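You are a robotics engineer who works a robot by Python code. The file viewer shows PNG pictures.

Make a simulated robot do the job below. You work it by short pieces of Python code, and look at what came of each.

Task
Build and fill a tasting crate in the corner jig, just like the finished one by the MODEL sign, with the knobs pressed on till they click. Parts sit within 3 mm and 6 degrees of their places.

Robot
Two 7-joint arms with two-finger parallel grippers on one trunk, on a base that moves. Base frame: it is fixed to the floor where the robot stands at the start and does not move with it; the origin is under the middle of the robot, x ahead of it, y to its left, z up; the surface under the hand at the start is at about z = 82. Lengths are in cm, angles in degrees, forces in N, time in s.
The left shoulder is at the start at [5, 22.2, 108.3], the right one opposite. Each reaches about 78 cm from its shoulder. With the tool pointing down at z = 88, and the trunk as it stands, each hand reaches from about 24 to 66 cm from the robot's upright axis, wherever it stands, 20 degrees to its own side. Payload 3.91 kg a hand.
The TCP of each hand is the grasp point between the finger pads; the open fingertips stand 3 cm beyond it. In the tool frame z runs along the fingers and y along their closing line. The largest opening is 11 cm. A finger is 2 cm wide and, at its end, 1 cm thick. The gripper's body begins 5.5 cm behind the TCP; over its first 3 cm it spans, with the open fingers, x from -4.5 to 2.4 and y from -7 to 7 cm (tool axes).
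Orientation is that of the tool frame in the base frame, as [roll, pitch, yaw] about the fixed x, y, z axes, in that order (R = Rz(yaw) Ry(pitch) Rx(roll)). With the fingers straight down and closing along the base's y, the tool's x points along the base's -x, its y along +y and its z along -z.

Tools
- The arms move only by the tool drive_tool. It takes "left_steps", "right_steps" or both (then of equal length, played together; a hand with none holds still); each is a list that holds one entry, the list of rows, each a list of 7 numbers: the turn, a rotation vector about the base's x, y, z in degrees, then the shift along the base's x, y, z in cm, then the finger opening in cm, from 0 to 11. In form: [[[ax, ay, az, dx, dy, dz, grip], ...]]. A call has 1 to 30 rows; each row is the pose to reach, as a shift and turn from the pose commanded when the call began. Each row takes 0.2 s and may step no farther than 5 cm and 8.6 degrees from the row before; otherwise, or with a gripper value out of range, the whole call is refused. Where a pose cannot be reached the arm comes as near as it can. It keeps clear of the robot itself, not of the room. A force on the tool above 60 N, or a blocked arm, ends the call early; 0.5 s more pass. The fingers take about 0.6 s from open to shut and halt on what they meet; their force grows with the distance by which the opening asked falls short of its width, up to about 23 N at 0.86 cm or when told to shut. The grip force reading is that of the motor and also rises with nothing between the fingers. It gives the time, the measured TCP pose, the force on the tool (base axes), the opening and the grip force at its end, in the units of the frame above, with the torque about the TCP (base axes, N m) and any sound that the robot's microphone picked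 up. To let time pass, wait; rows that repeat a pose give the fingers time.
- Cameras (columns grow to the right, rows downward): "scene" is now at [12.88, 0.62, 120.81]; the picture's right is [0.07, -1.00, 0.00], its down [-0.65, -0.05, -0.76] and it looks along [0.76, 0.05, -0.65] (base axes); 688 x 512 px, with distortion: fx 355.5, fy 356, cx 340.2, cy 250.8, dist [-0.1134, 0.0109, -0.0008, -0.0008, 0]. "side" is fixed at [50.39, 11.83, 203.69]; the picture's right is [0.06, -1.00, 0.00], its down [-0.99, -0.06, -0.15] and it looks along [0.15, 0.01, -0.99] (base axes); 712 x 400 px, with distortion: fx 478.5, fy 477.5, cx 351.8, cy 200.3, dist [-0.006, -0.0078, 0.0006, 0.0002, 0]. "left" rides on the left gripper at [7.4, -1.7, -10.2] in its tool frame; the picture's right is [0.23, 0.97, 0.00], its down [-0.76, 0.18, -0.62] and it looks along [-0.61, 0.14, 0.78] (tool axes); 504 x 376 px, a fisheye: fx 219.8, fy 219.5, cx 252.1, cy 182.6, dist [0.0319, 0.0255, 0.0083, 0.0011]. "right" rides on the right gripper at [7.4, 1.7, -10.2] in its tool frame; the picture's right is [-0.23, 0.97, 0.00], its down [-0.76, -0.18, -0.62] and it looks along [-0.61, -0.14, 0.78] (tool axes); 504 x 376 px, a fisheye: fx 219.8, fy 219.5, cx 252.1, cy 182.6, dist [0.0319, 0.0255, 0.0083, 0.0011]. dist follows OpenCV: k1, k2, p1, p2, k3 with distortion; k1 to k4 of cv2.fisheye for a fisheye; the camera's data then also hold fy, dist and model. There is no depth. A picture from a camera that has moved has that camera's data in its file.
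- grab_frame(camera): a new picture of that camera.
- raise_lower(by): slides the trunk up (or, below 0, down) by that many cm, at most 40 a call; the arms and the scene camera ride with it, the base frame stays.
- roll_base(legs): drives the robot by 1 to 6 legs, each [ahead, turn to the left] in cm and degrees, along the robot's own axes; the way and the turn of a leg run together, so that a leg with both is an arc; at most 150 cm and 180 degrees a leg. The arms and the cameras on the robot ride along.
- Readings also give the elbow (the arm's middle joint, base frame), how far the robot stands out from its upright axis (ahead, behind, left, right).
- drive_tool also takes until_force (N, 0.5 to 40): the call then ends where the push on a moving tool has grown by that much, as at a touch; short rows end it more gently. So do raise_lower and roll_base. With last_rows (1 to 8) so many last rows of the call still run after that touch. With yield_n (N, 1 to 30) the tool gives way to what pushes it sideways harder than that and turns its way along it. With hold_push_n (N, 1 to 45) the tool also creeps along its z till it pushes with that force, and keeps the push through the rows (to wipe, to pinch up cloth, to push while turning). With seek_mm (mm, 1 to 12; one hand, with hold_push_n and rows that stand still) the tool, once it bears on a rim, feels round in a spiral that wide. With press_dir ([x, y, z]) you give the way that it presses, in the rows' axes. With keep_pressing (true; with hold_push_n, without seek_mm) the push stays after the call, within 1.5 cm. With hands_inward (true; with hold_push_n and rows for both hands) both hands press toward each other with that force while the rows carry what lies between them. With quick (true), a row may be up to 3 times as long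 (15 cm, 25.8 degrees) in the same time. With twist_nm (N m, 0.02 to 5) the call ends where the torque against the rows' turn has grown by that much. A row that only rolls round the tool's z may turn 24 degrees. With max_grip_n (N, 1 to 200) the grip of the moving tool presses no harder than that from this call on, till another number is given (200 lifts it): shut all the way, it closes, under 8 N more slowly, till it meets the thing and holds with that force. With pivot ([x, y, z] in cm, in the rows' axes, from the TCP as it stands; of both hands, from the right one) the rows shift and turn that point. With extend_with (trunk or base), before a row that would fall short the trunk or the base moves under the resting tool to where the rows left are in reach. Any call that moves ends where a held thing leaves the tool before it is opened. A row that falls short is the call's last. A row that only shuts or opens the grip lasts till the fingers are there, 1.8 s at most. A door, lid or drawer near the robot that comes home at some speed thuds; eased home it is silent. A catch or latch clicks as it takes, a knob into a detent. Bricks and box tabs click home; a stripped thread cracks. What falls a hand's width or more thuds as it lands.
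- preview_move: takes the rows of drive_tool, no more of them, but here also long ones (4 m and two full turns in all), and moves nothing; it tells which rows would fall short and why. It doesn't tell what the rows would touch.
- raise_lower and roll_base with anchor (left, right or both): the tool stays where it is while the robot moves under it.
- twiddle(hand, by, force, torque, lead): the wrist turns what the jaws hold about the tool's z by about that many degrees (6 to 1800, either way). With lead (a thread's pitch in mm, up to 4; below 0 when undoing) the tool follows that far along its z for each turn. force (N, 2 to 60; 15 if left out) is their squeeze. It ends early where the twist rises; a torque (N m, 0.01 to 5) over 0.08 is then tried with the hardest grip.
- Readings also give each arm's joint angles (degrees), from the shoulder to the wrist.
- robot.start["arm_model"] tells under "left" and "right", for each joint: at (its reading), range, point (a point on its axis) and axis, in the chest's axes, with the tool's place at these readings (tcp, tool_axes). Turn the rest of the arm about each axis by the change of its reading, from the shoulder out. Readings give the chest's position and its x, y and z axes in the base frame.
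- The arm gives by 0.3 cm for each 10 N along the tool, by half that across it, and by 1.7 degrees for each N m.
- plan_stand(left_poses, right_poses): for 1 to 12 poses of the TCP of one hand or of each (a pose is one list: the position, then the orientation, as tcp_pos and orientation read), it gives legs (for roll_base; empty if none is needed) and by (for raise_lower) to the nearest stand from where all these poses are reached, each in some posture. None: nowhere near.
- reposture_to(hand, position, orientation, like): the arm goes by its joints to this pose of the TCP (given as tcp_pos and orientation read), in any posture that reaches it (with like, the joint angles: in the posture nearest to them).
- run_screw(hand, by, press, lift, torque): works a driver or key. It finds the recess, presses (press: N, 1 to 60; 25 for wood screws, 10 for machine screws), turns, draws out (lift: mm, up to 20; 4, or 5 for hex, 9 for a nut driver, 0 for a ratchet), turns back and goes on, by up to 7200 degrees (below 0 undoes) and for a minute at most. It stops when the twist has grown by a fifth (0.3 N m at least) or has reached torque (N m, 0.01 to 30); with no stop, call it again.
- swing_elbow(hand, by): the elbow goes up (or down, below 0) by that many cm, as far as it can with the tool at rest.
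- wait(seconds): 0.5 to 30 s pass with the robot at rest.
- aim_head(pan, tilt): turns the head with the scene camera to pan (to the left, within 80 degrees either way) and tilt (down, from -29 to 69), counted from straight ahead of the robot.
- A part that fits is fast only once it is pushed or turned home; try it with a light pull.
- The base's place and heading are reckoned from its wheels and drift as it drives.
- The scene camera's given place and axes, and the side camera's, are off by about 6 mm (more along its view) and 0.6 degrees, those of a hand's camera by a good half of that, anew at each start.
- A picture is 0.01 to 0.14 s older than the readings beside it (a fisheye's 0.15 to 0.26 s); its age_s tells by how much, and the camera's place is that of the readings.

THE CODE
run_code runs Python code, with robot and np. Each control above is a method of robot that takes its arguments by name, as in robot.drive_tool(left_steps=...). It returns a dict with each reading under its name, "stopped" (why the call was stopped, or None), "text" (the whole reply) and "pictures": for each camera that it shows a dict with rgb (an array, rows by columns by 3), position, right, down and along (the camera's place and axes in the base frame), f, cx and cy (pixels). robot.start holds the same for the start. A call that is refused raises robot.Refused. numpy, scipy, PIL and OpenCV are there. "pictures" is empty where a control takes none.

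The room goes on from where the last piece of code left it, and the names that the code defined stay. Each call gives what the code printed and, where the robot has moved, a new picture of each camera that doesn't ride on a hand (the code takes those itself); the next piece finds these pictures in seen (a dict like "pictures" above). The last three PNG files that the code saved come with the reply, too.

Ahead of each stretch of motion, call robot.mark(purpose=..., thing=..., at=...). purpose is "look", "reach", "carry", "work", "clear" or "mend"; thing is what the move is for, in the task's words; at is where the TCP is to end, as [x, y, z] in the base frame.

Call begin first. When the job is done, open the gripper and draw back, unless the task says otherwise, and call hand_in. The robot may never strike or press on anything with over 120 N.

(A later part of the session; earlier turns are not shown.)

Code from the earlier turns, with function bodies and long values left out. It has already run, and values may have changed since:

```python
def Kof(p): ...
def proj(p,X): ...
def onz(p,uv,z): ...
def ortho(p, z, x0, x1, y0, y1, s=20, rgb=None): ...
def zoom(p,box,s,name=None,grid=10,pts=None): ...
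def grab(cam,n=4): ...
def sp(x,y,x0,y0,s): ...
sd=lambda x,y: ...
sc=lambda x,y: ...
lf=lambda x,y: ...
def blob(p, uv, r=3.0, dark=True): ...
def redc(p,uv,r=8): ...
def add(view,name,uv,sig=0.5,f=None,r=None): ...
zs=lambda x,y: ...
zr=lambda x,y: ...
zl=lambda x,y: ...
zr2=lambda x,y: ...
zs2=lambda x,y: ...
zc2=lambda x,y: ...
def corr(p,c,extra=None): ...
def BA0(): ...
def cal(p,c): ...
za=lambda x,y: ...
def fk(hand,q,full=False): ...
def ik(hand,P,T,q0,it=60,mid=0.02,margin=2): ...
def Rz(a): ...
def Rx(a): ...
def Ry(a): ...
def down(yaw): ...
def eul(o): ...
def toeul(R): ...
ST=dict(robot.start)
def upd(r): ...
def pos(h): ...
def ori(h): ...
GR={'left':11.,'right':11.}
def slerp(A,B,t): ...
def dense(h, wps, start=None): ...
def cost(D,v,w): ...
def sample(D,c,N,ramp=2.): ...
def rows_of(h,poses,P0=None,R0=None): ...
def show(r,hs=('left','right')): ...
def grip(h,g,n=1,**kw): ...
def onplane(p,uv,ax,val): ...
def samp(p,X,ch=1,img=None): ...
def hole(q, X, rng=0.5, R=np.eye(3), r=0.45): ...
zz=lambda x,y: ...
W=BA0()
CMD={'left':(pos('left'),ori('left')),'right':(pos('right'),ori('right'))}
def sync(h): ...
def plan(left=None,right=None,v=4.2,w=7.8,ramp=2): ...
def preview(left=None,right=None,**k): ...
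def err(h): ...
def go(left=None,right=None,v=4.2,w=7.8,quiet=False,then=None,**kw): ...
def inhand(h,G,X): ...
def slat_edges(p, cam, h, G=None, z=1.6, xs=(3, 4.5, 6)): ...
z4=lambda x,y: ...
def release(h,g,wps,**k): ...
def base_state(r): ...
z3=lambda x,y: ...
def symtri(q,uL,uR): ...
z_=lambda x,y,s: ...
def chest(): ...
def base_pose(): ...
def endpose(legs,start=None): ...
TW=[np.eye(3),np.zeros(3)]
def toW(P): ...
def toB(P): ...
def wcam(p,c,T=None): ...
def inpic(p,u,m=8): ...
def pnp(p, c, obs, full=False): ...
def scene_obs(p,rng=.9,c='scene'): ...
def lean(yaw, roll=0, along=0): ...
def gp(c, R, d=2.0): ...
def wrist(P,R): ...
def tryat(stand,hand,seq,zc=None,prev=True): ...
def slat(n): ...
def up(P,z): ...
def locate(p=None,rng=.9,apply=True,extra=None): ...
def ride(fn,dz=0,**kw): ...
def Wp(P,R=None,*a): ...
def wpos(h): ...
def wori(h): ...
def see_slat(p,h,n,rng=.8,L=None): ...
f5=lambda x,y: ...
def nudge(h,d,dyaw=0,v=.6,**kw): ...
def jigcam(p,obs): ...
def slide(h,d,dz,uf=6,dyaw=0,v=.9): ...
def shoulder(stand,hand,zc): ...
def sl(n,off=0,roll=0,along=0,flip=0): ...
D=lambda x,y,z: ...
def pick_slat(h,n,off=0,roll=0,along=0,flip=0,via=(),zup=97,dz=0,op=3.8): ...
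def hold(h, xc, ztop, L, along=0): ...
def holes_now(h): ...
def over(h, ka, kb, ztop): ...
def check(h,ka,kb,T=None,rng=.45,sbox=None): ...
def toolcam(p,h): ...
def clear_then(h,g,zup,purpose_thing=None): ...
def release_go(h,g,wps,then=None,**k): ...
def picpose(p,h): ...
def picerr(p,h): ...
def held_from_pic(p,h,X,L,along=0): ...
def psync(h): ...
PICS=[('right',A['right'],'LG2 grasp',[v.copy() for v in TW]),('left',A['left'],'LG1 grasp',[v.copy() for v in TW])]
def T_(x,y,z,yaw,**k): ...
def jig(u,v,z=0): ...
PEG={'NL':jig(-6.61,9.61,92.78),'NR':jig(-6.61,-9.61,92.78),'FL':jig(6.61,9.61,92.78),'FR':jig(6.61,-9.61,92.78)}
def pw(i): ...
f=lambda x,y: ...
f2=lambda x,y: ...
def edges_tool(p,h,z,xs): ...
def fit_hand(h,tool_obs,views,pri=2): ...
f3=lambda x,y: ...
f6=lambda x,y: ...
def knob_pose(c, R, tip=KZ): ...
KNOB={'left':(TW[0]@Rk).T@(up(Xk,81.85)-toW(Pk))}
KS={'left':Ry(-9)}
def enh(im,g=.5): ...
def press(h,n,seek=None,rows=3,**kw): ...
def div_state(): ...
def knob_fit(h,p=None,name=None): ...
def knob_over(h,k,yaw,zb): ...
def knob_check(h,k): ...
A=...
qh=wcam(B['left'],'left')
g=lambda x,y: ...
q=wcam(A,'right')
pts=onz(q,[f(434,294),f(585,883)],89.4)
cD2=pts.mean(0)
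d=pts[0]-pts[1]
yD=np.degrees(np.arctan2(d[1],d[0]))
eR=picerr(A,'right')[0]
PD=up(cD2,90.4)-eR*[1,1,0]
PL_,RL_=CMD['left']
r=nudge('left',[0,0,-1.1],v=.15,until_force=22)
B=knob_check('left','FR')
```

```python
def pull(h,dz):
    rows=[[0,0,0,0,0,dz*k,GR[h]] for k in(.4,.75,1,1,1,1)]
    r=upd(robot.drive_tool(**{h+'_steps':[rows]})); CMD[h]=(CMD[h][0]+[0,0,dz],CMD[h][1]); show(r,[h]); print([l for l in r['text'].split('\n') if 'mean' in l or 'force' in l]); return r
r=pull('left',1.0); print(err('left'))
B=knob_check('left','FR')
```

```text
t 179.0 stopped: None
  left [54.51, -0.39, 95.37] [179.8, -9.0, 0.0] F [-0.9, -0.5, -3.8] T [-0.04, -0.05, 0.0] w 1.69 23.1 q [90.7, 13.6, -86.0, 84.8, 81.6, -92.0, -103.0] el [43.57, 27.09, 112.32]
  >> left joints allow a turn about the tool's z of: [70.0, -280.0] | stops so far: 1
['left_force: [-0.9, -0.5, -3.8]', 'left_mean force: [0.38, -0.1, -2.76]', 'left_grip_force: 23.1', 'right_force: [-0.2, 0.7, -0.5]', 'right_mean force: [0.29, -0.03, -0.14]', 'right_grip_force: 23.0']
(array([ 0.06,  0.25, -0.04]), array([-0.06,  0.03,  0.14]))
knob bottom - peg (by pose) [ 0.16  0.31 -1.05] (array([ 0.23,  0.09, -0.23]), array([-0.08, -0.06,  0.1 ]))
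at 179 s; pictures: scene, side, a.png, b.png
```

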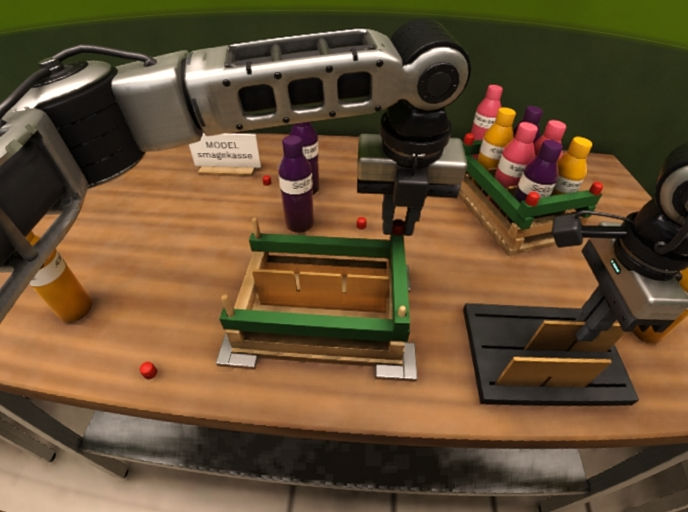

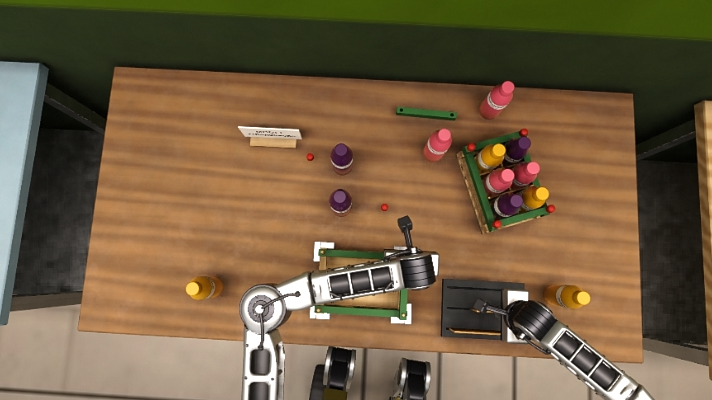

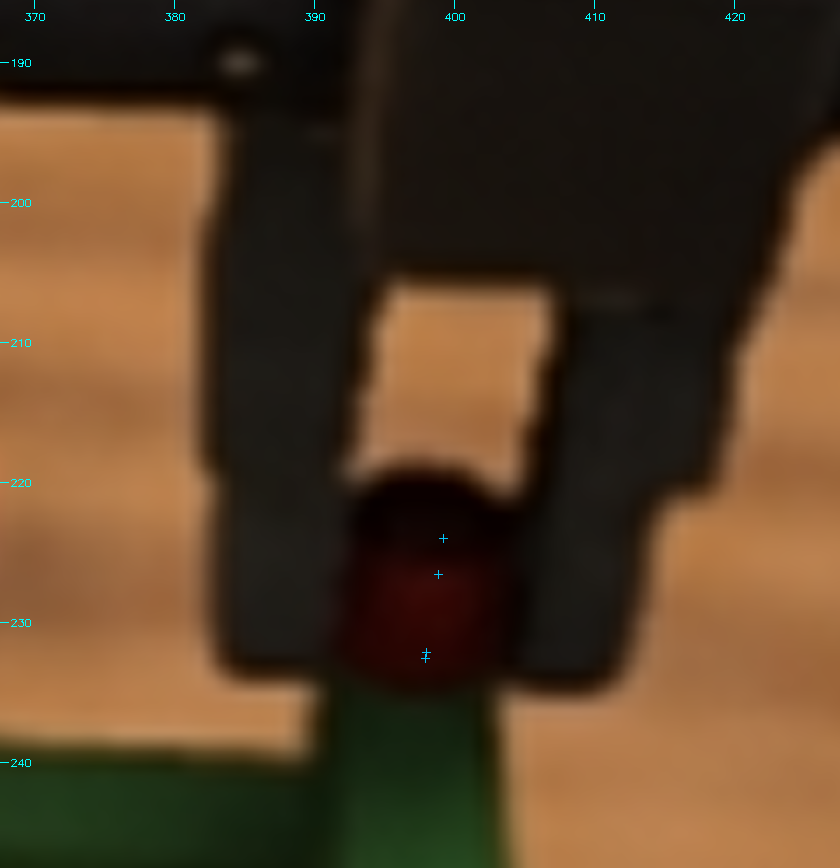

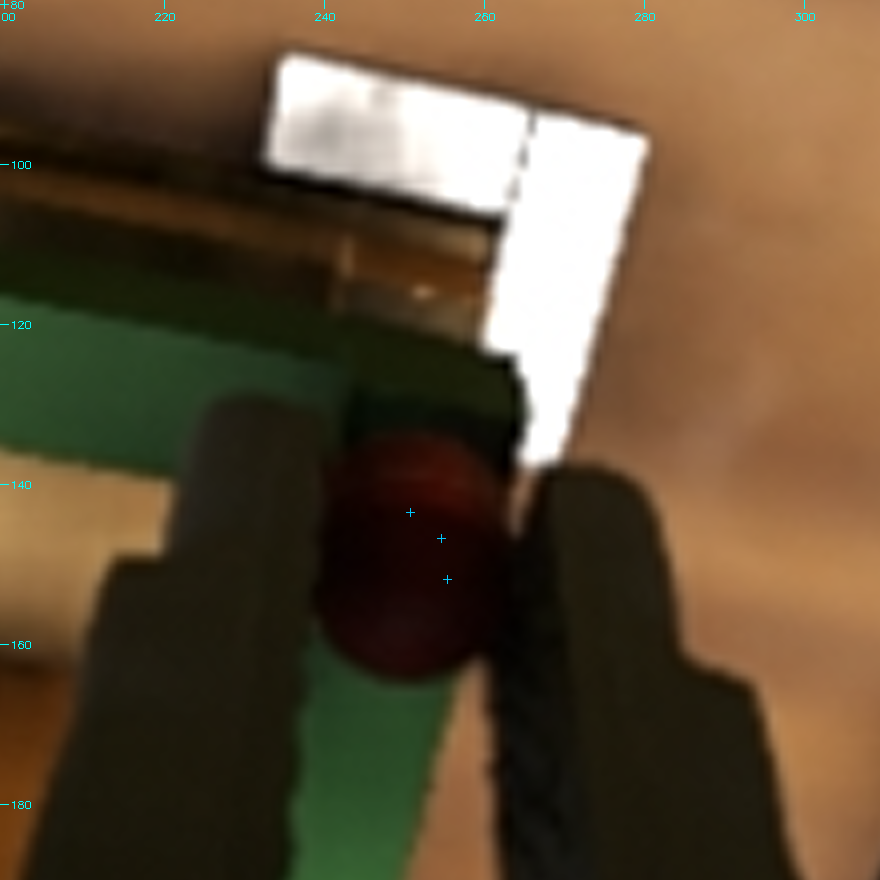

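```python
from PIL import Image
ps={c:grab(c) for c in ['scene','side','left','right']}
Image.fromarray(np.clip(ps['scene']['rgb'],0,255).astype(np.uint8)).resize((1376,1024),Image.LANCZOS).save('a.png')
Image.fromarray(np.clip(ps['side']['rgb'],0,255).astype(np.uint8)).resize((1424,800),Image.LANCZOS).save('b.png')
Image.fromarray(np.clip(np.hstack([ps['left']['rgb'],ps['right']['rgb']]),0,255).astype(np.uint8)).resize((2016,752),Image.LANCZOS).save('c.png')
for k,v in W.items(): print(k,np.round(v,2))
```

```text
D1a [ 38.26 -12.75  89.43]
D1b [ 38.25 -24.24  89.44]
D2a [ 43.28 -17.78  89.44]
D2b [ 43.23 -29.25  89.42]
DLa [ 48.24 -12.44  90.15]
DLb [ 48.25 -29.54  90.18]
K1 [36.82 29.89 82.66]
K2 [66.69 49.4  82.65]
K3 [67.37  4.34 82.65]
K4 [79.53 24.17 82.65]
LG1a [74.54 55.36 84.04]
LG1b [72.22 36.3  84.04]
LG2a [ 57.61 -19.48  84.04]
LG2b [ 57.2  -38.67  84.04]
LW1a [60.35 50.33 84.04]
LW1b [57.29 31.3  84.04]
LW2a [92.2  56.66 84.04]
LW2b [88.5  37.85 84.04]
SG1a [59.85 25.67 84.04]
SG1b [73.03 25.57 84.04]
SG2a [93.05  1.17 84.04]
SG2b [ 92.46 -12.01  84.04]
SW1a [46.63 38.29 84.05]
SW1b [46.65 25.11 84.05]
SW2a [74.74  2.4  84.04]
SW2b [87.05  7.36 84.05]
cFL [56.03 19.86 83.03]
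cFR [55.96 -1.79 83.03]
cNL [40.48 19.89 83.03]
cNR [40.52 -1.77 83.03]
gL [48.33 17.69 83.04]
gR [48.29  0.19 83.04]
pFLb [54.9  18.67 83.04]
pFLt [54.9  18.67 92.78]
pFRb [54.93 -0.55 83.04]
pFRt [54.93 -0.55 92.78]
pNLb [41.71 18.71 83.03]
pNLt [41.71 18.71 92.78]
pNRb [41.64 -0.55 83.03]
pNRt [41.64 -0.55 92.78]
r1L [ 38.28 -11.95  83.4 ]
r1R [ 38.21 -29.98  83.5 ]
r2L [ 43.24 -11.97  83.48]
at 179 s; pictures: a.png, b.png
```

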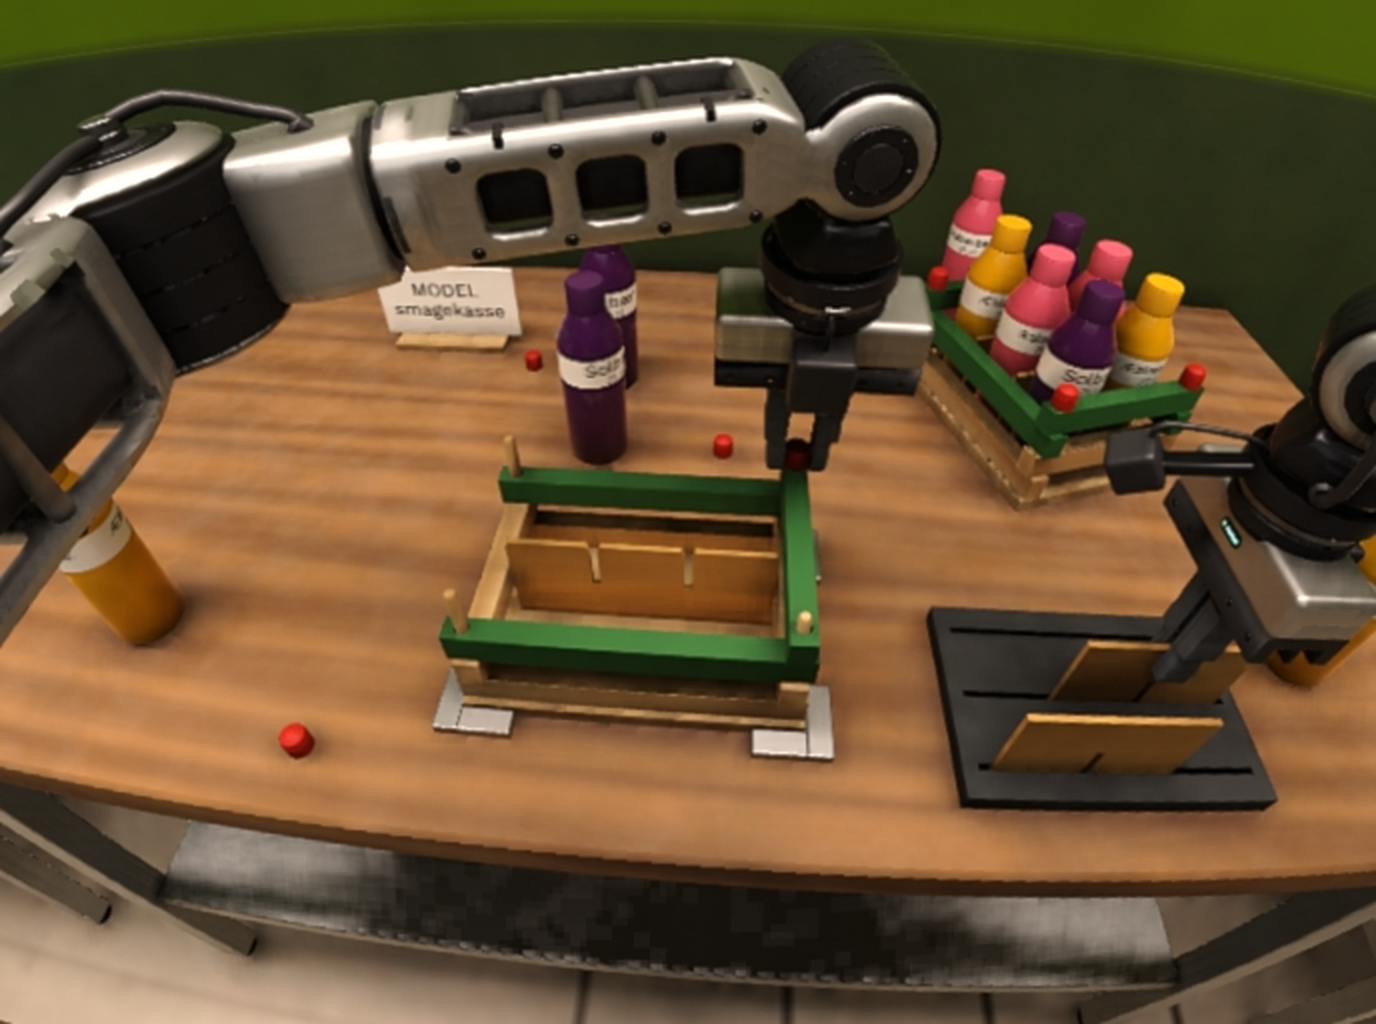

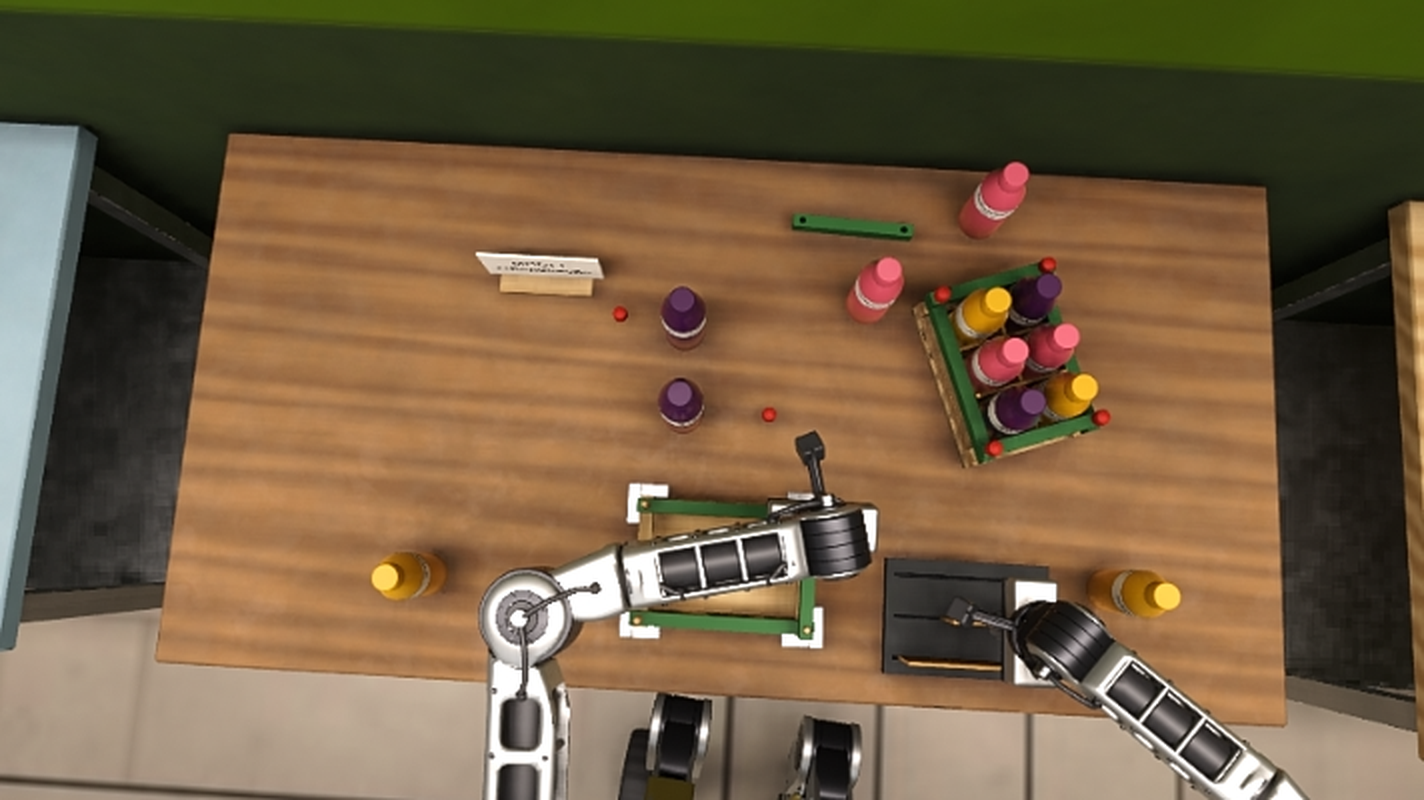

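View /tmp

```text
4.0K	/tmp
```

```python
psync('right'); print(toW(CMD['right'][0]), CMD['right'][1])
print({h:ST[h+'_joint angles'] for h in CMD}); print([j['range'] for j in robot.start['arm_model']['right']['joints']] if 'joints' in robot.start['arm_model']['right'] else robot.start['arm_model']['right'].keys())
PL=toW(CMD['left'][0]); PR=toW(CMD['right'][0])
RK=down(90); PK=knob_pose(W['K1'],RK); print(PK)
Lw=[Wp(up(PL,100),None,3.4,2.5),Wp([41,27,99.5],RK,3.8,6),Wp(PK+[0,0,4],RK,3.8)]
for yaw in (0,180):
    Rw=[Wp(up(PR,93),None,0,.5,.5),Wp(up(PR,99.5),None,0,2),Wp([46,-12,103.3],down((90+yaw)/2),0,4),Wp([48.35,9,103.3],down(yaw),0,3),Wp([48.35,12.1,99.0],down(yaw),0)]
    preview(left=Lw,right=Rw)
    tryat((6.2,3.95,-6),'right',[('D2',PR,down(90)),('mid',np.array([46,-12,103.3]),down((90+yaw)/2)),('slot',np.array([48.35,12.1,99]),down(yaw)),('in',np.array([48.35,12.1,93]),down(yaw))],prev=False)
```

```text
[ 43.43 -23.37  90.46] [[ 0.  1.  0.]
 [ 1. -0.  0.]
 [ 0.  0. -1.]]
{'left': [90.7, 13.6, -86.0, 84.8, 81.6, -92.0, -103.0], 'right': [106.0, 55.7, -113.3, 115.0, -85.8, 77.1, -39.0]}
dict_keys(['at', 'range', 'point', 'axis', 'slides', 'tcp', 'tool_axes'])
[36.82 29.89 85.25]
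18 rows: every row is in reach
  D2       d=35.0 ik 0.0 0.0 [ 106.   56. -113.  115.  -86.   77.  -39.] elbow [ 24. -44. 116.]
  mid      d=39.3 ik 0.0 0.0 [ 118.   34. -104.  104.  -67.   87.   15.] elbow [ 30. -36. 123.]
  slot     d=50.5 ik 0.0 0.0 [ 113.  -11. -107.   69.  -61.   80.   68.] elbow [ 36. -14. 122.]
  in       d=50.1 ik 0.0 0.0 [ 107.  -12. -111.   71.  -65.   73.   70.] elbow [ 37. -13. 119.]
18 rows: every row is in reach
  D2       d=35.0 ik 0.0 0.0 [ 106.   56. -113.  115.  -86.   77.  -39.] elbow [ 24. -44. 116.]
  mid      d=39.3 ik 0.0 0.0 [ 115.   35. -100.  104.  -69.   90.  -74.] elbow [ 31. -36. 122.]
  slot     d=50.5 ik 0.0 0.0 [ 105.  -10.  -96.   69.  -73.   87. -108.] elbow [ 38. -15. 119.]
  in       d=50.1 ik 0.0 0.0 [  99.  -10. -101.   71.  -77.   82. -107.] elbow [ 38. -15. 116.]
at 179 s; pictures: scene, side
```

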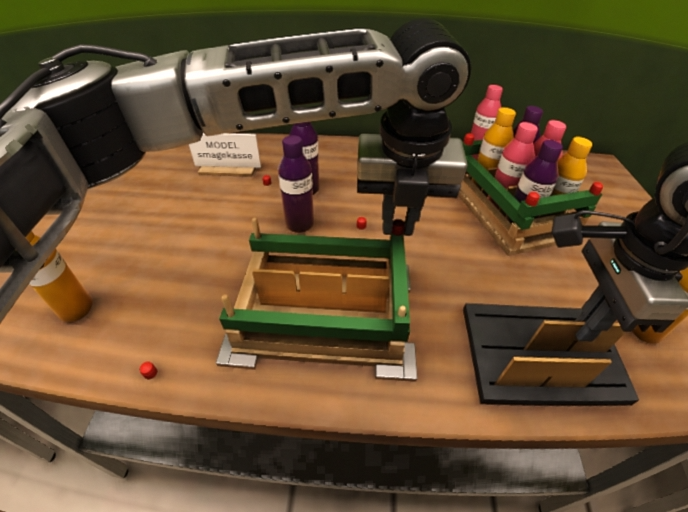

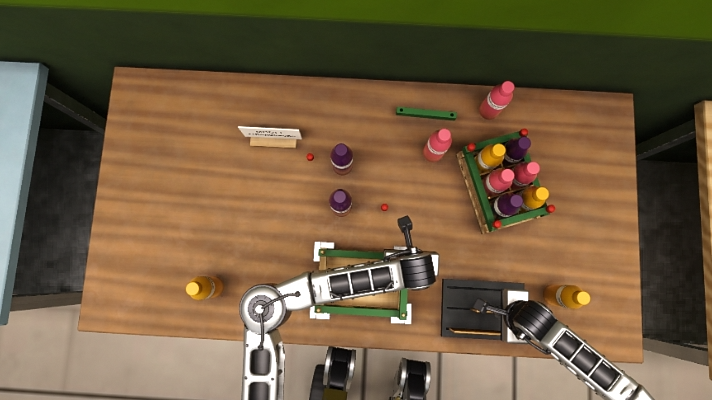

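```python
def go_open(first,left=None,right=None,v=4.2,w=7.8,**kw):
    # first: {hand: opening}; one row that only opens, then the planned paths
    for h,g in first.items(): GR[h]=g
    pl=plan(left,right,v,w); pl={h:[(CMD[h][0],CMD[h][1],GR[h])]+pl[h] for h in pl}
    N=len(next(iter(pl.values()))); nc=int(np.ceil(N/30)); cuts=np.linspace(0,N,nc+1).round().astype(int)
    for a,b in zip(cuts[:-1],cuts[1:]):
        r=upd(robot.drive_tool(**{h+'_steps':[rows_of(h,pl[h][a:b],*CMD[h])] for h in pl},**kw))
        for h in pl: CMD[h]=pl[h][b-1][:2]; GR[h]=float(pl[h][b-1][2])
        if r['stopped']:
            for h in pl: sync(h)
            break
    show(r,list(pl))
    for h in pl: print('  err',h,*err(h))
    return r
Rw=[Wp(up(PR,93),None,0,.5,.5),Wp(up(PR,99.5),None,0,2),Wp([46,-12,103.5],down(45),0,4),Wp([48.35,8,103.3],down(0),0,3),Wp([48.35,12.2,99.0],down(0),0)]
robot.mark(purpose='carry',thing='short divider',at=list(toB([48.35,12.2,99.0])))
r=go_open({'left':3.2},left=Lw,right=Rw)
p=grab('scene',8); ph=grab('right',8); pl_=grab('left',6)
Image.fromarray(enh(zoom(p,(220,180,420,350),6.5,None,10),.8)).save('a.png')
Image.fromarray(enh(zoom(ph,(140,0,400,240),4.6,None,20),.7)).save('b.png')
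print(picerr(ph,'right'),picerr(pl_,'left'))
```

```text
t 183.5 stopped: None
  left [37.11, 29.93, 89.15] [-179.9, 0.1, 89.6] F [0.3, 0.2, -1.3] T [0.0, -0.01, -0.02] w 3.71 0.1 q [76.1, 84.5, -84.3, 139.3, 83.1, -85.7, -29.1] el [21.49, 53.9, 110.51]
  right [48.45, 11.88, 99.23] [-179.7, -0.1, -0.3] F [0.1, -1.0, -1.4] T [0.01, 0.01, 0.0] w 0.29 22.9 q [114.3, -11.8, -108.0, 69.2, -59.0, 78.5, 68.1] el [36.05, -13.7, 122.63]
  >> left joints allow a turn about the tool's z of: [140.0, -200.0] | right joints allow a turn about the tool's z of: [110.0, -240.0] | stops so far: 1
  err left [ 0.11  0.14 -0.1 ] [-0.1   0.1  -0.11]
  err right [ 0.01 -0.16  0.23] [ 0.3  -0.1  -0.01]
(array([-0.08,  0.04,  0.1 ]), array([ 0.16, -0.14, -0.06])) (array([-0.11,  0.07, -0.09]), array([-0.03,  0.09, -0.05]))
at 184 s; pictures: scene, side, a.png, b.png
```

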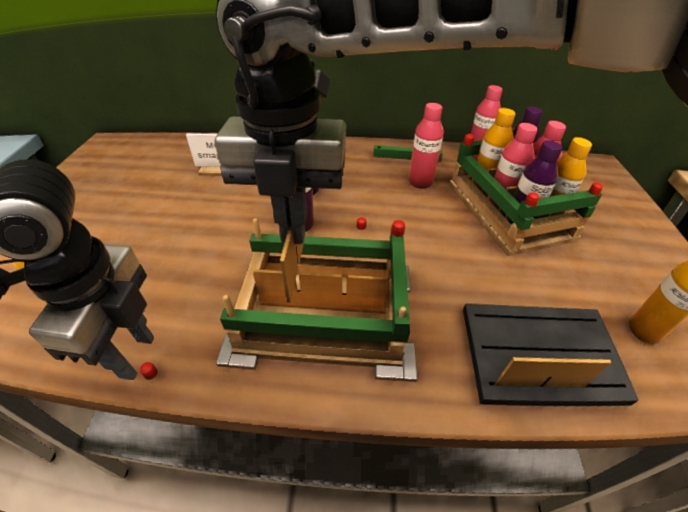

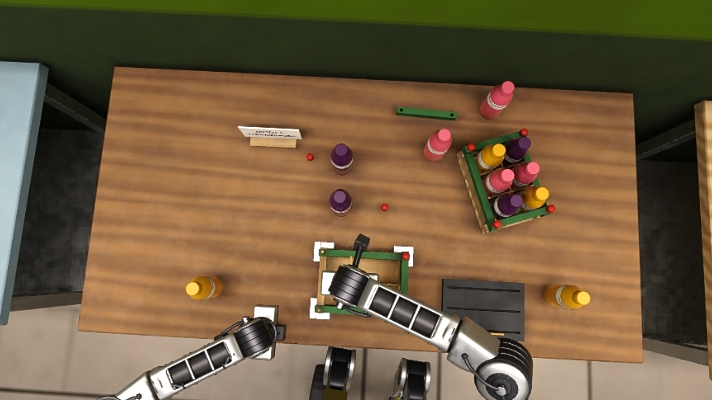

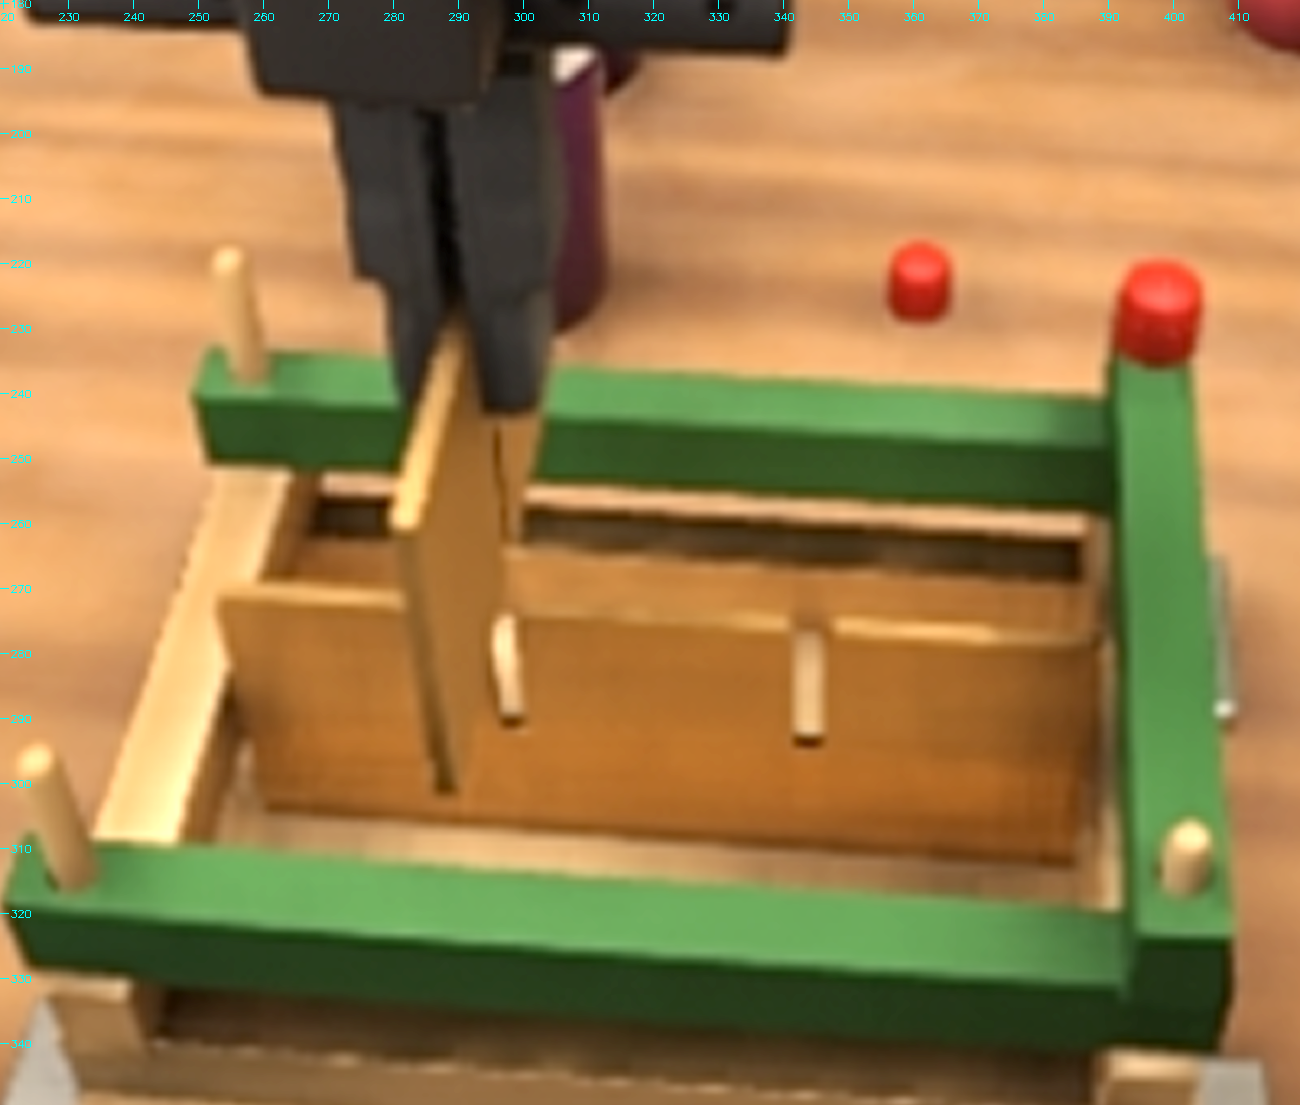

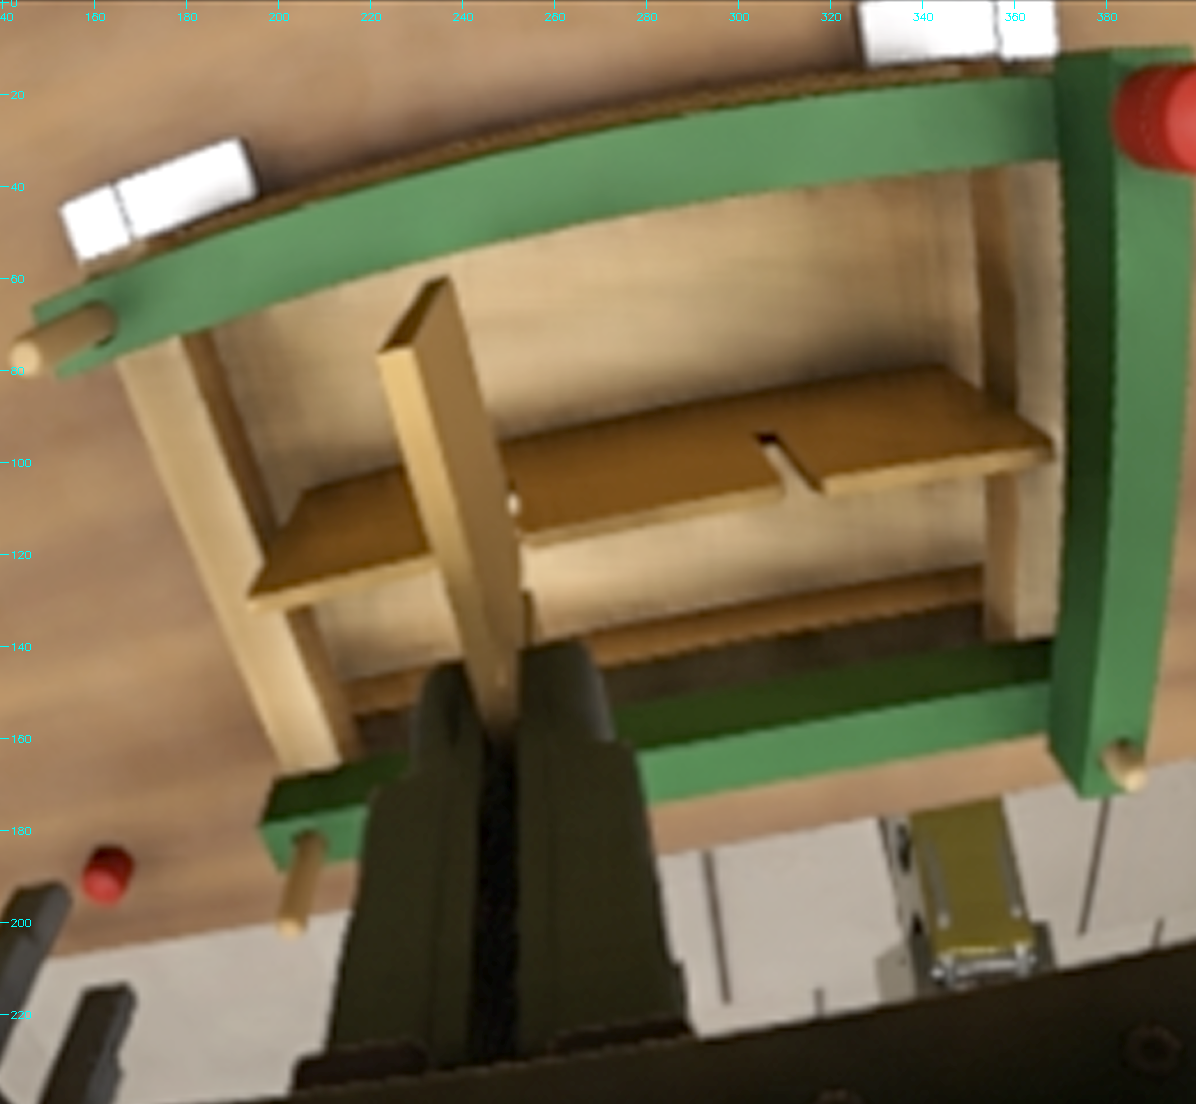

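```python
q=wcam(p,'scene'); qh=wcam(ph,'right'); Pp,Rp=picpose(ph,'right'); Pw=toW(Pp); print('tcp',Pw)
H=lambda x,y: sp(x,y,140,0,4.6); S=lambda x,y: sp(x,y,220,180,6.5)
zt=Pw[2]-1.0
print('hand: far top',onplane(qh,H(396,349),1,Pw[1]),onz(qh,H(396,349),zt),'far bottom',onplane(qh,H(439.5,279),1,Pw[1]),onz(qh,H(439.5,279),zt-7))
for u in[(445,258),(600,222),(300,298),(900,174)]: print(' far green inner',onz(qh,H(*u),89.6))
for u in[(650,755),(900,708)]: print(' near green inner',onz(qh,H(*u),89.6))
for u in[(250,603),(1053,450),(783,490),(820,485),(527,538)]: print(' long top',onz(qh,H(*u),90.1))
print(' slot bottom',onplane(qh,H(767,438),0,48.5))
print('scene: near top',onz(q,S(405,527),zt),'near bottom',onz(q,S(445,797),zt-7), onplane(q,S(405,527),0,42.6),onplane(q,S(445,797),0,42.6))
for u in[(513,722),(809,741),(789,622),(833,624)]: print(' slot',onplane(q,S(*u),0,48.2))
for u in[(500,868),(900,895)]: print(' near green inner',onz(q,S(*u),89.6))
for u in[(700,418),(300,398)]: print(' far green inner',onz(q,S(*u),89.6))
for u in[(218,590),(700,613)]: print(' long top',onz(q,S(*u),90.1))
# knob K1 in the left camera
ql=wcam(pl_,'left'); u=proj(ql,W['K1'])[0]; u2=redc(pl_,u,16); u2=redc(pl_,u2,14); print('K1',onz(ql,u2,82.65),W['K1'])
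zoom(pl_,(int(u[0])-70,int(u[1])-60,int(u[0])+70,int(u[1])+80),5,'a.png',20,[u,u2])
Image.fromarray(enh(zoom(p,(270,250,360,310),14,None,10),.9)).save('b.png')
```

```text
tcp [48.27 12.24 99.1 ]
hand: far top [[54.04 12.24 97.87]] [[54.07 12.21 98.1 ]] far bottom [[54.01 12.24 91.52]] [[53.97 12.29 91.1 ]]
 far green inner [[54.17 12.24 89.6 ]]
 far green inner [[54.18  9.37 89.6 ]]
 far green inner [[54.17 15.04 89.6 ]]
 far green inner [[54.2   3.75 89.6 ]]
 near green inner [[42.46 10.48 89.6 ]]
 near green inner [[42.51  4.46 89.6 ]]
 long top [[48.54 17.97 90.1 ]]
 long top [[48.5   1.05 90.1 ]]
 long top [[48.49  6.85 90.1 ]]
 long top [[48.47  6.09 90.1 ]]
 long top [[48.51 12.03 90.1 ]]
 slot bottom [[48.5   6.43 86.68]]
scene: near top [[42.61 11.91 98.1 ]] near bottom [[42.81 12.05 91.1 ]] [[42.6  11.91 98.1 ]] [[42.6  11.98 91.39]]
 slot [[48.2  12.07 86.53]]
 slot [[48.2   6.02 86.53]]
 slot [[48.2   6.45 90.13]]
 slot [[48.2   5.6  90.14]]
 near green inner [[42.45 11.15 89.6 ]]
 near green inner [[42.45  4.06 89.6 ]]
 far green inner [[54.25  8.79 89.6 ]]
 far green inner [[54.18 17.42 89.6 ]]
 long top [[48.13 17.61 90.1 ]]
 long top [[48.32  8.17 90.1 ]]
K1 [[36.68 30.06 82.65]] [36.82 29.89 82.66]
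at 184 s; pictures: a.png, b.png
```

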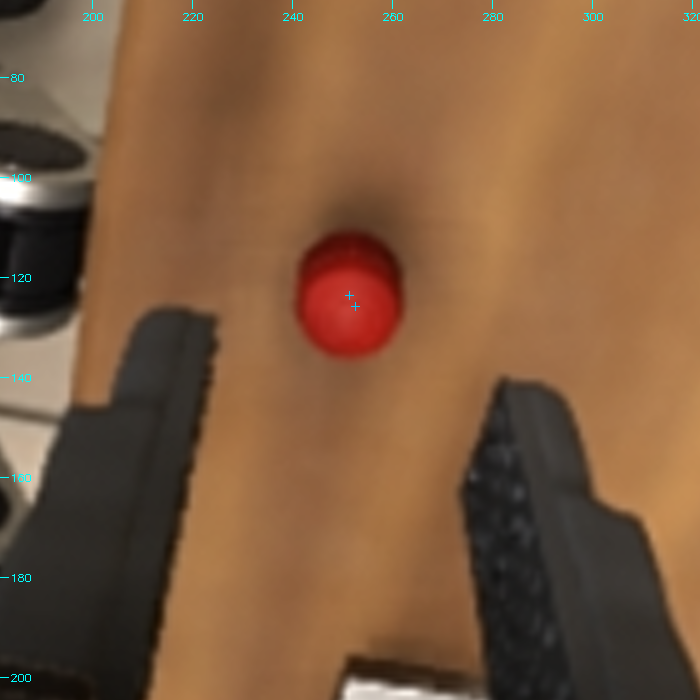

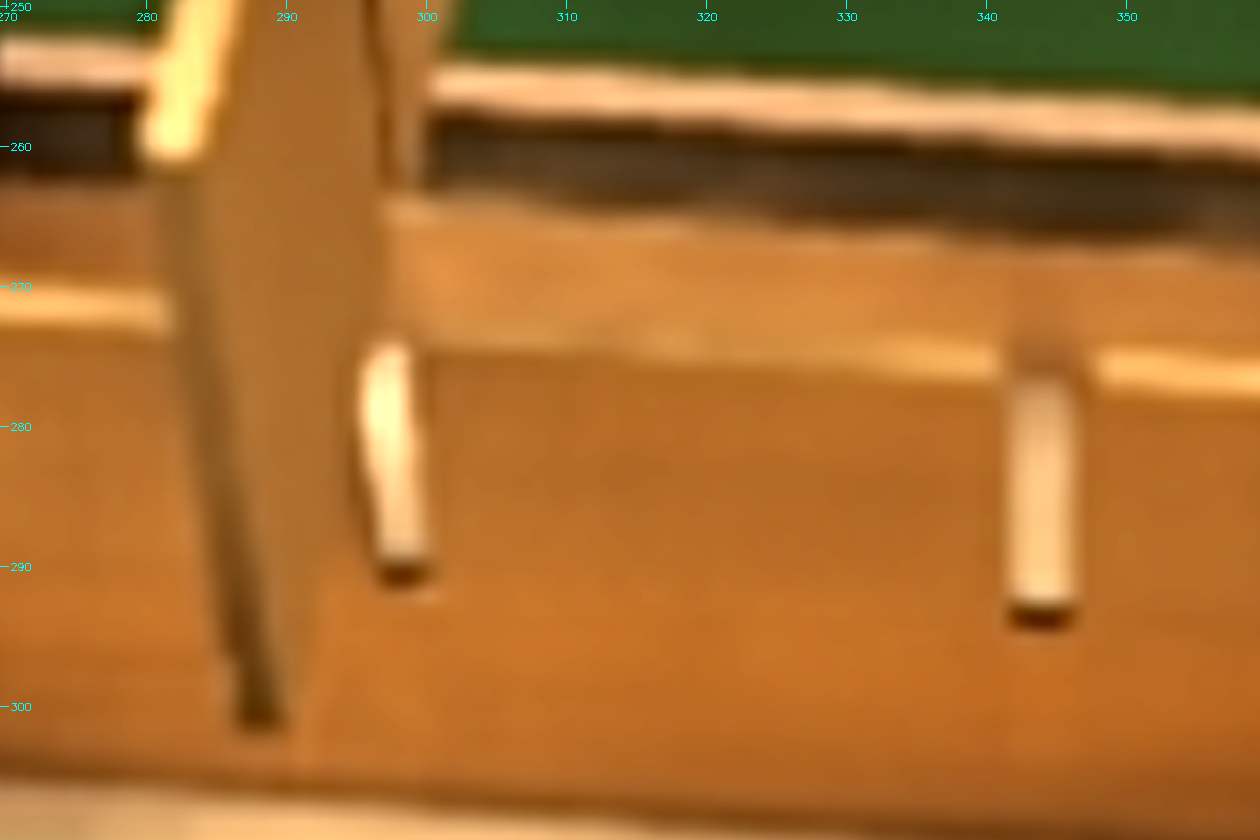

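```python
eL=picerr(pl_,'left')[0]; PK=knob_pose(np.array([36.69,30.05,82.65]),RK)-eL*.8
PR=toW(CMD['right'][0])+[.04,.17,0]
Rw=[Wp(up(PR,98.7),None,0,.1,.4),Wp(up(PR,96.5),None,0,.1,.7),Wp(up(PR,93.2),None,0,.1,.8)]
Lw=[Wp(PK+[0,0,2.5],RK,3.6,.5),Wp(PK,RK,3.4)]
robot.mark(purpose='carry',thing='short divider',at=list(toB(up(PR,93.2))))
r=go(left=Lw,right=Rw,v=.7,until_force=4)
p=grab('scene',8); ph=grab('right',8); pl_=grab('left',6)
Image.fromarray(enh(zoom(p,(220,200,420,350),6.5,None,10),.8)).save('a.png')
Image.fromarray(enh(zoom(ph,(140,0,400,240),4.6,None,20),.6)).save('b.png')
print(toW(picpose(ph,'right')[0]),toW(picpose(pl_,'left')[0]))
```

```text
t 186.7 stopped: None
  left [37.06, 29.93, 85.29] [-179.8, 0.0, 89.6] F [-0.5, -0.5, 0.3] T [0.01, 0.0, 0.02] w 3.44 0.1 q [70.6, 83.3, -88.0, 137.6, 75.8, -80.2, -28.6] el [22.15, 53.79, 109.64]
  right [48.44, 12.11, 93.34] [-179.7, -0.1, -0.2] F [0.3, -0.9, 0.5] T [-0.02, 0.03, 0.0] w 0.29 22.9 q [108.5, -13.2, -112.4, 70.1, -62.8, 72.6, 69.4] el [36.88, -13.07, 119.99]
  >> left joints allow a turn about the tool's z of: [140.0, -200.0] | right joints allow a turn about the tool's z of: [110.0, -240.0] | stops so far: 1
  err left [ 0.1   0.04 -0.03] [ 0.    0.2  -0.11]
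  err right [-0.04 -0.1   0.14] [ 0.3  -0.1   0.09]
[48.37 12.3  93.  ] [36.78 30.02 85.36]
at 187 s; pictures: scene, side, a.png, b.png
```

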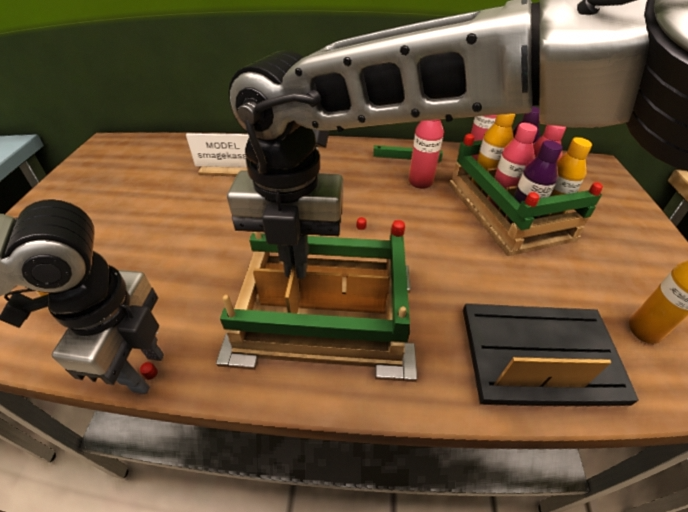

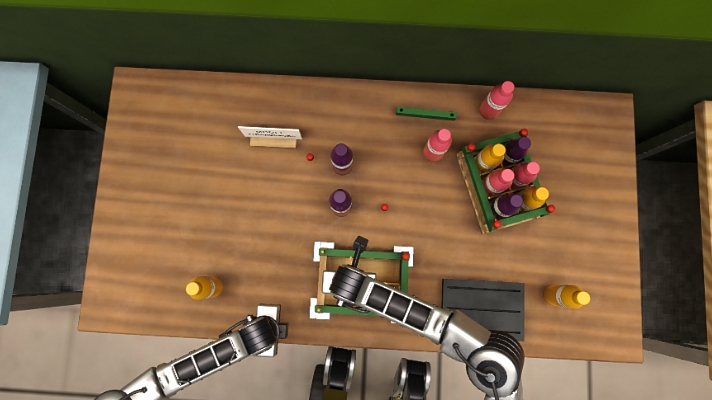

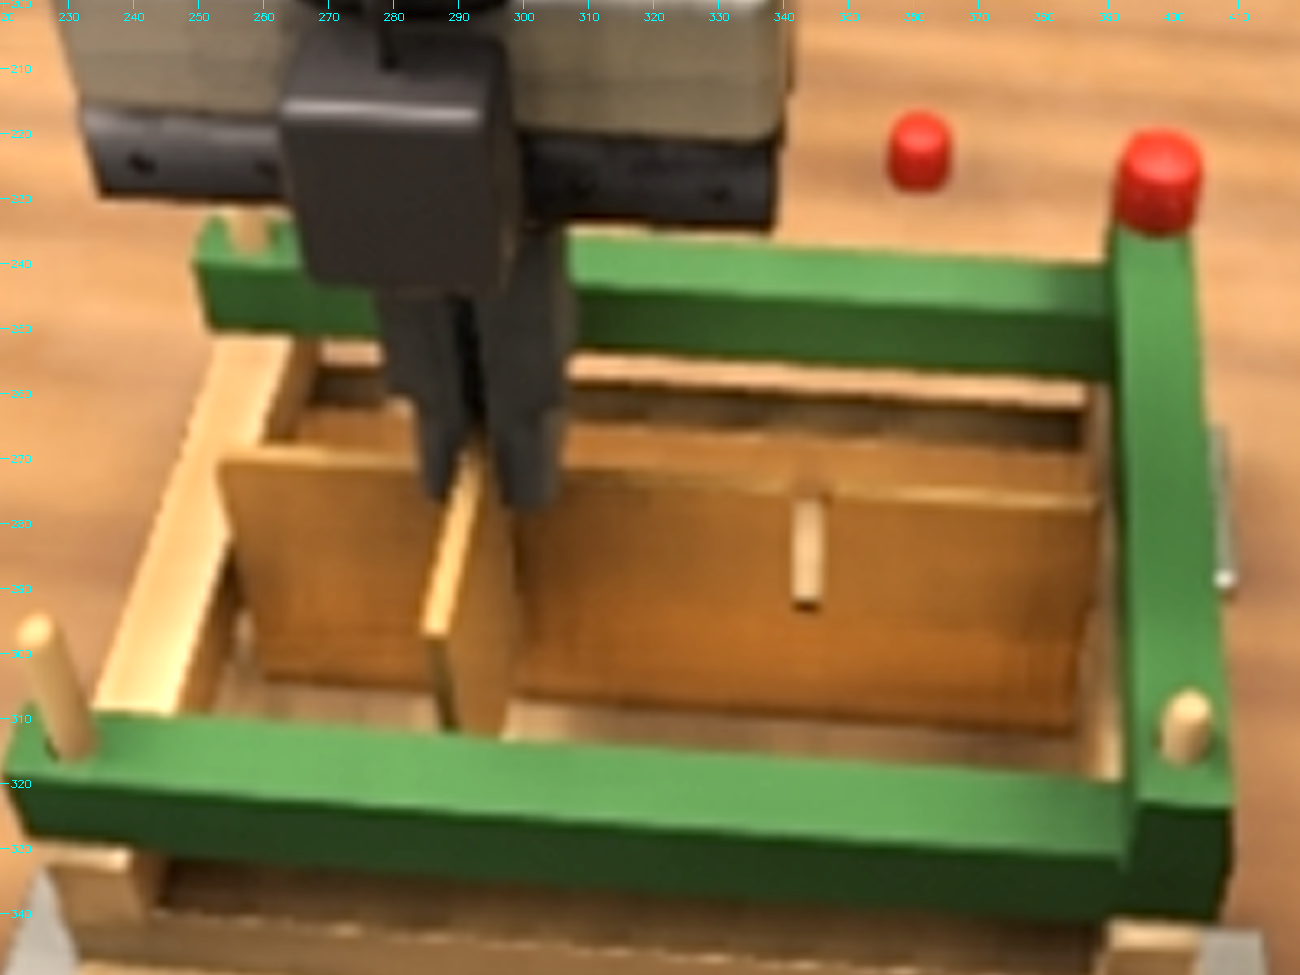

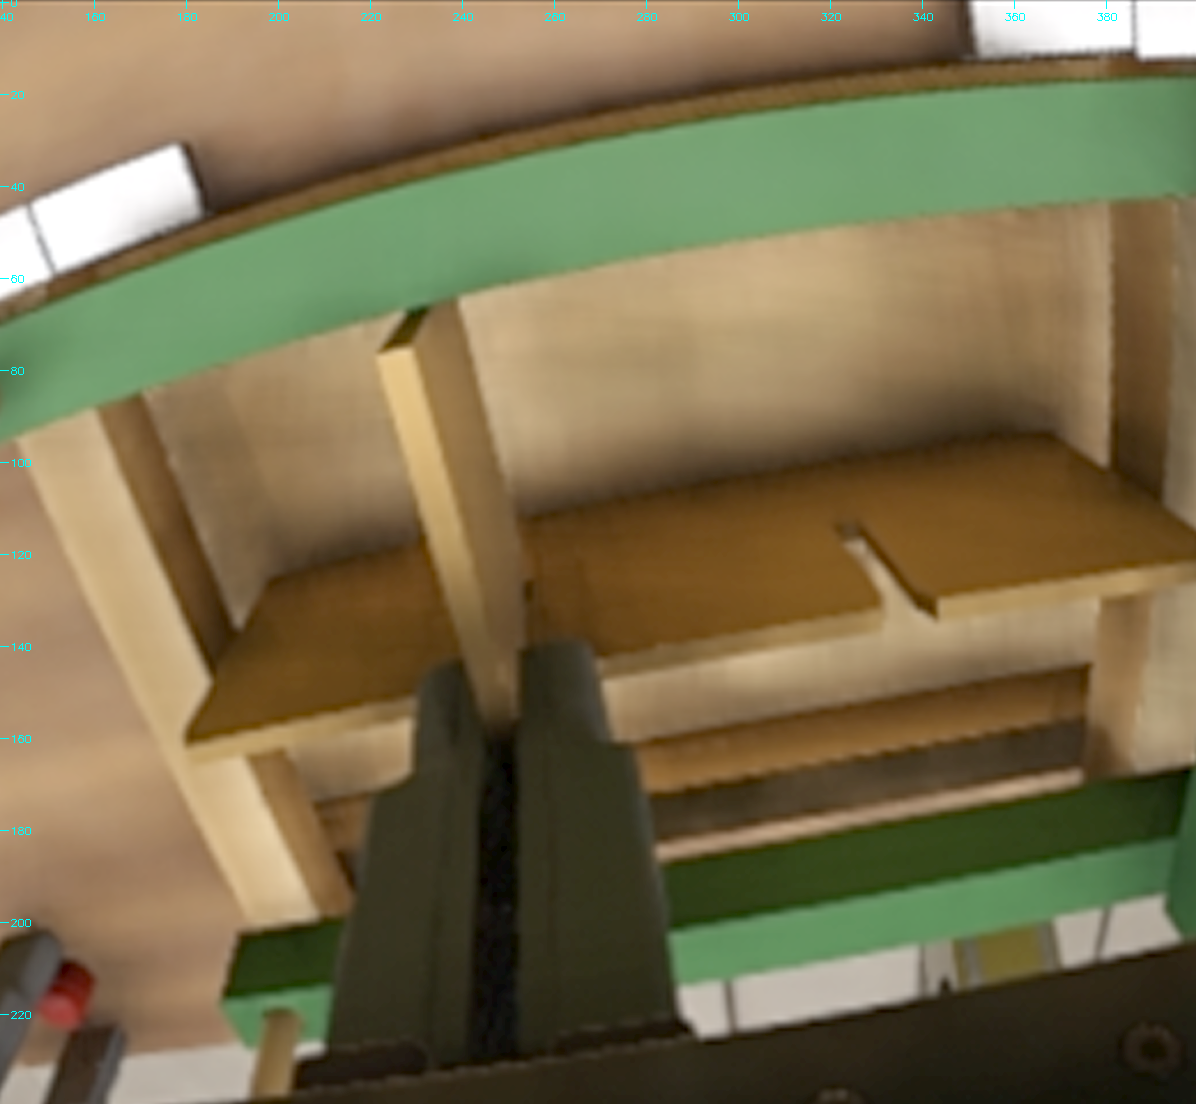

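```python
def grips(**g):
    r=upd(robot.drive_tool(**{h+'_steps':[[[0,0,0,0,0,0,float(v)]]] for h,v in g.items()}))
    for h,v in g.items(): GR[h]=float(v)
    show(r,list(g)); return r
robot.mark(purpose='reach',thing='knob',at=list(CMD['left'][0]))
r=grips(left=0,right=2.4)
p=grab('scene',8); ph=grab('right',8); pl_=grab('left',6)
Image.fromarray(enh(zoom(p,(220,200,420,350),6.5,None,10),.8)).save('a.png')
Image.fromarray(enh(zoom(ph,(140,0,400,240),4.6,None,20),.6)).save('b.png')
KS['left']=np.eye(3); KNOB['left']=np.array([0,0,picpose(pl_,'left')[0][2]-81.85]); print(KNOB['left']); KNOB['left']=knob_fit('left',pl_,'c.png'); print(KNOB)
```

```text
t 187.3 stopped: None
  left [37.06, 29.92, 85.29] [-179.8, 0.0, 89.6] F [0.6, 0.2, -0.6] T [0.01, -0.02, 0.03] w 1.71 23.0 q [70.6, 83.3, -88.0, 137.6, 75.8, -80.2, -28.6] el [22.15, 53.79, 109.64]
  right [48.45, 12.09, 93.33] [180.0, 0.0, -0.3] F [-0.1, 0.2, 0.0] T [0.02, -0.03, 0.01] w 2.42 0.0 q [108.6, -13.4, -112.4, 69.9, -62.8, 72.8, 69.5] el [36.82, -13.05, 119.66]
  >> left joints allow a turn about the tool's z of: [140.0, -200.0] | right joints allow a turn about the tool's z of: [110.0, -240.0] | stops so far: 1
[0.   0.   3.51]
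knob shift in hand [-0.21  0.03] res [ 0.3  -0.3   0.79 -0.88]
{'left': array([-0.21,  0.  ,  3.51])}
at 187 s; pictures: scene, side, a.png, b.png, c.png
```

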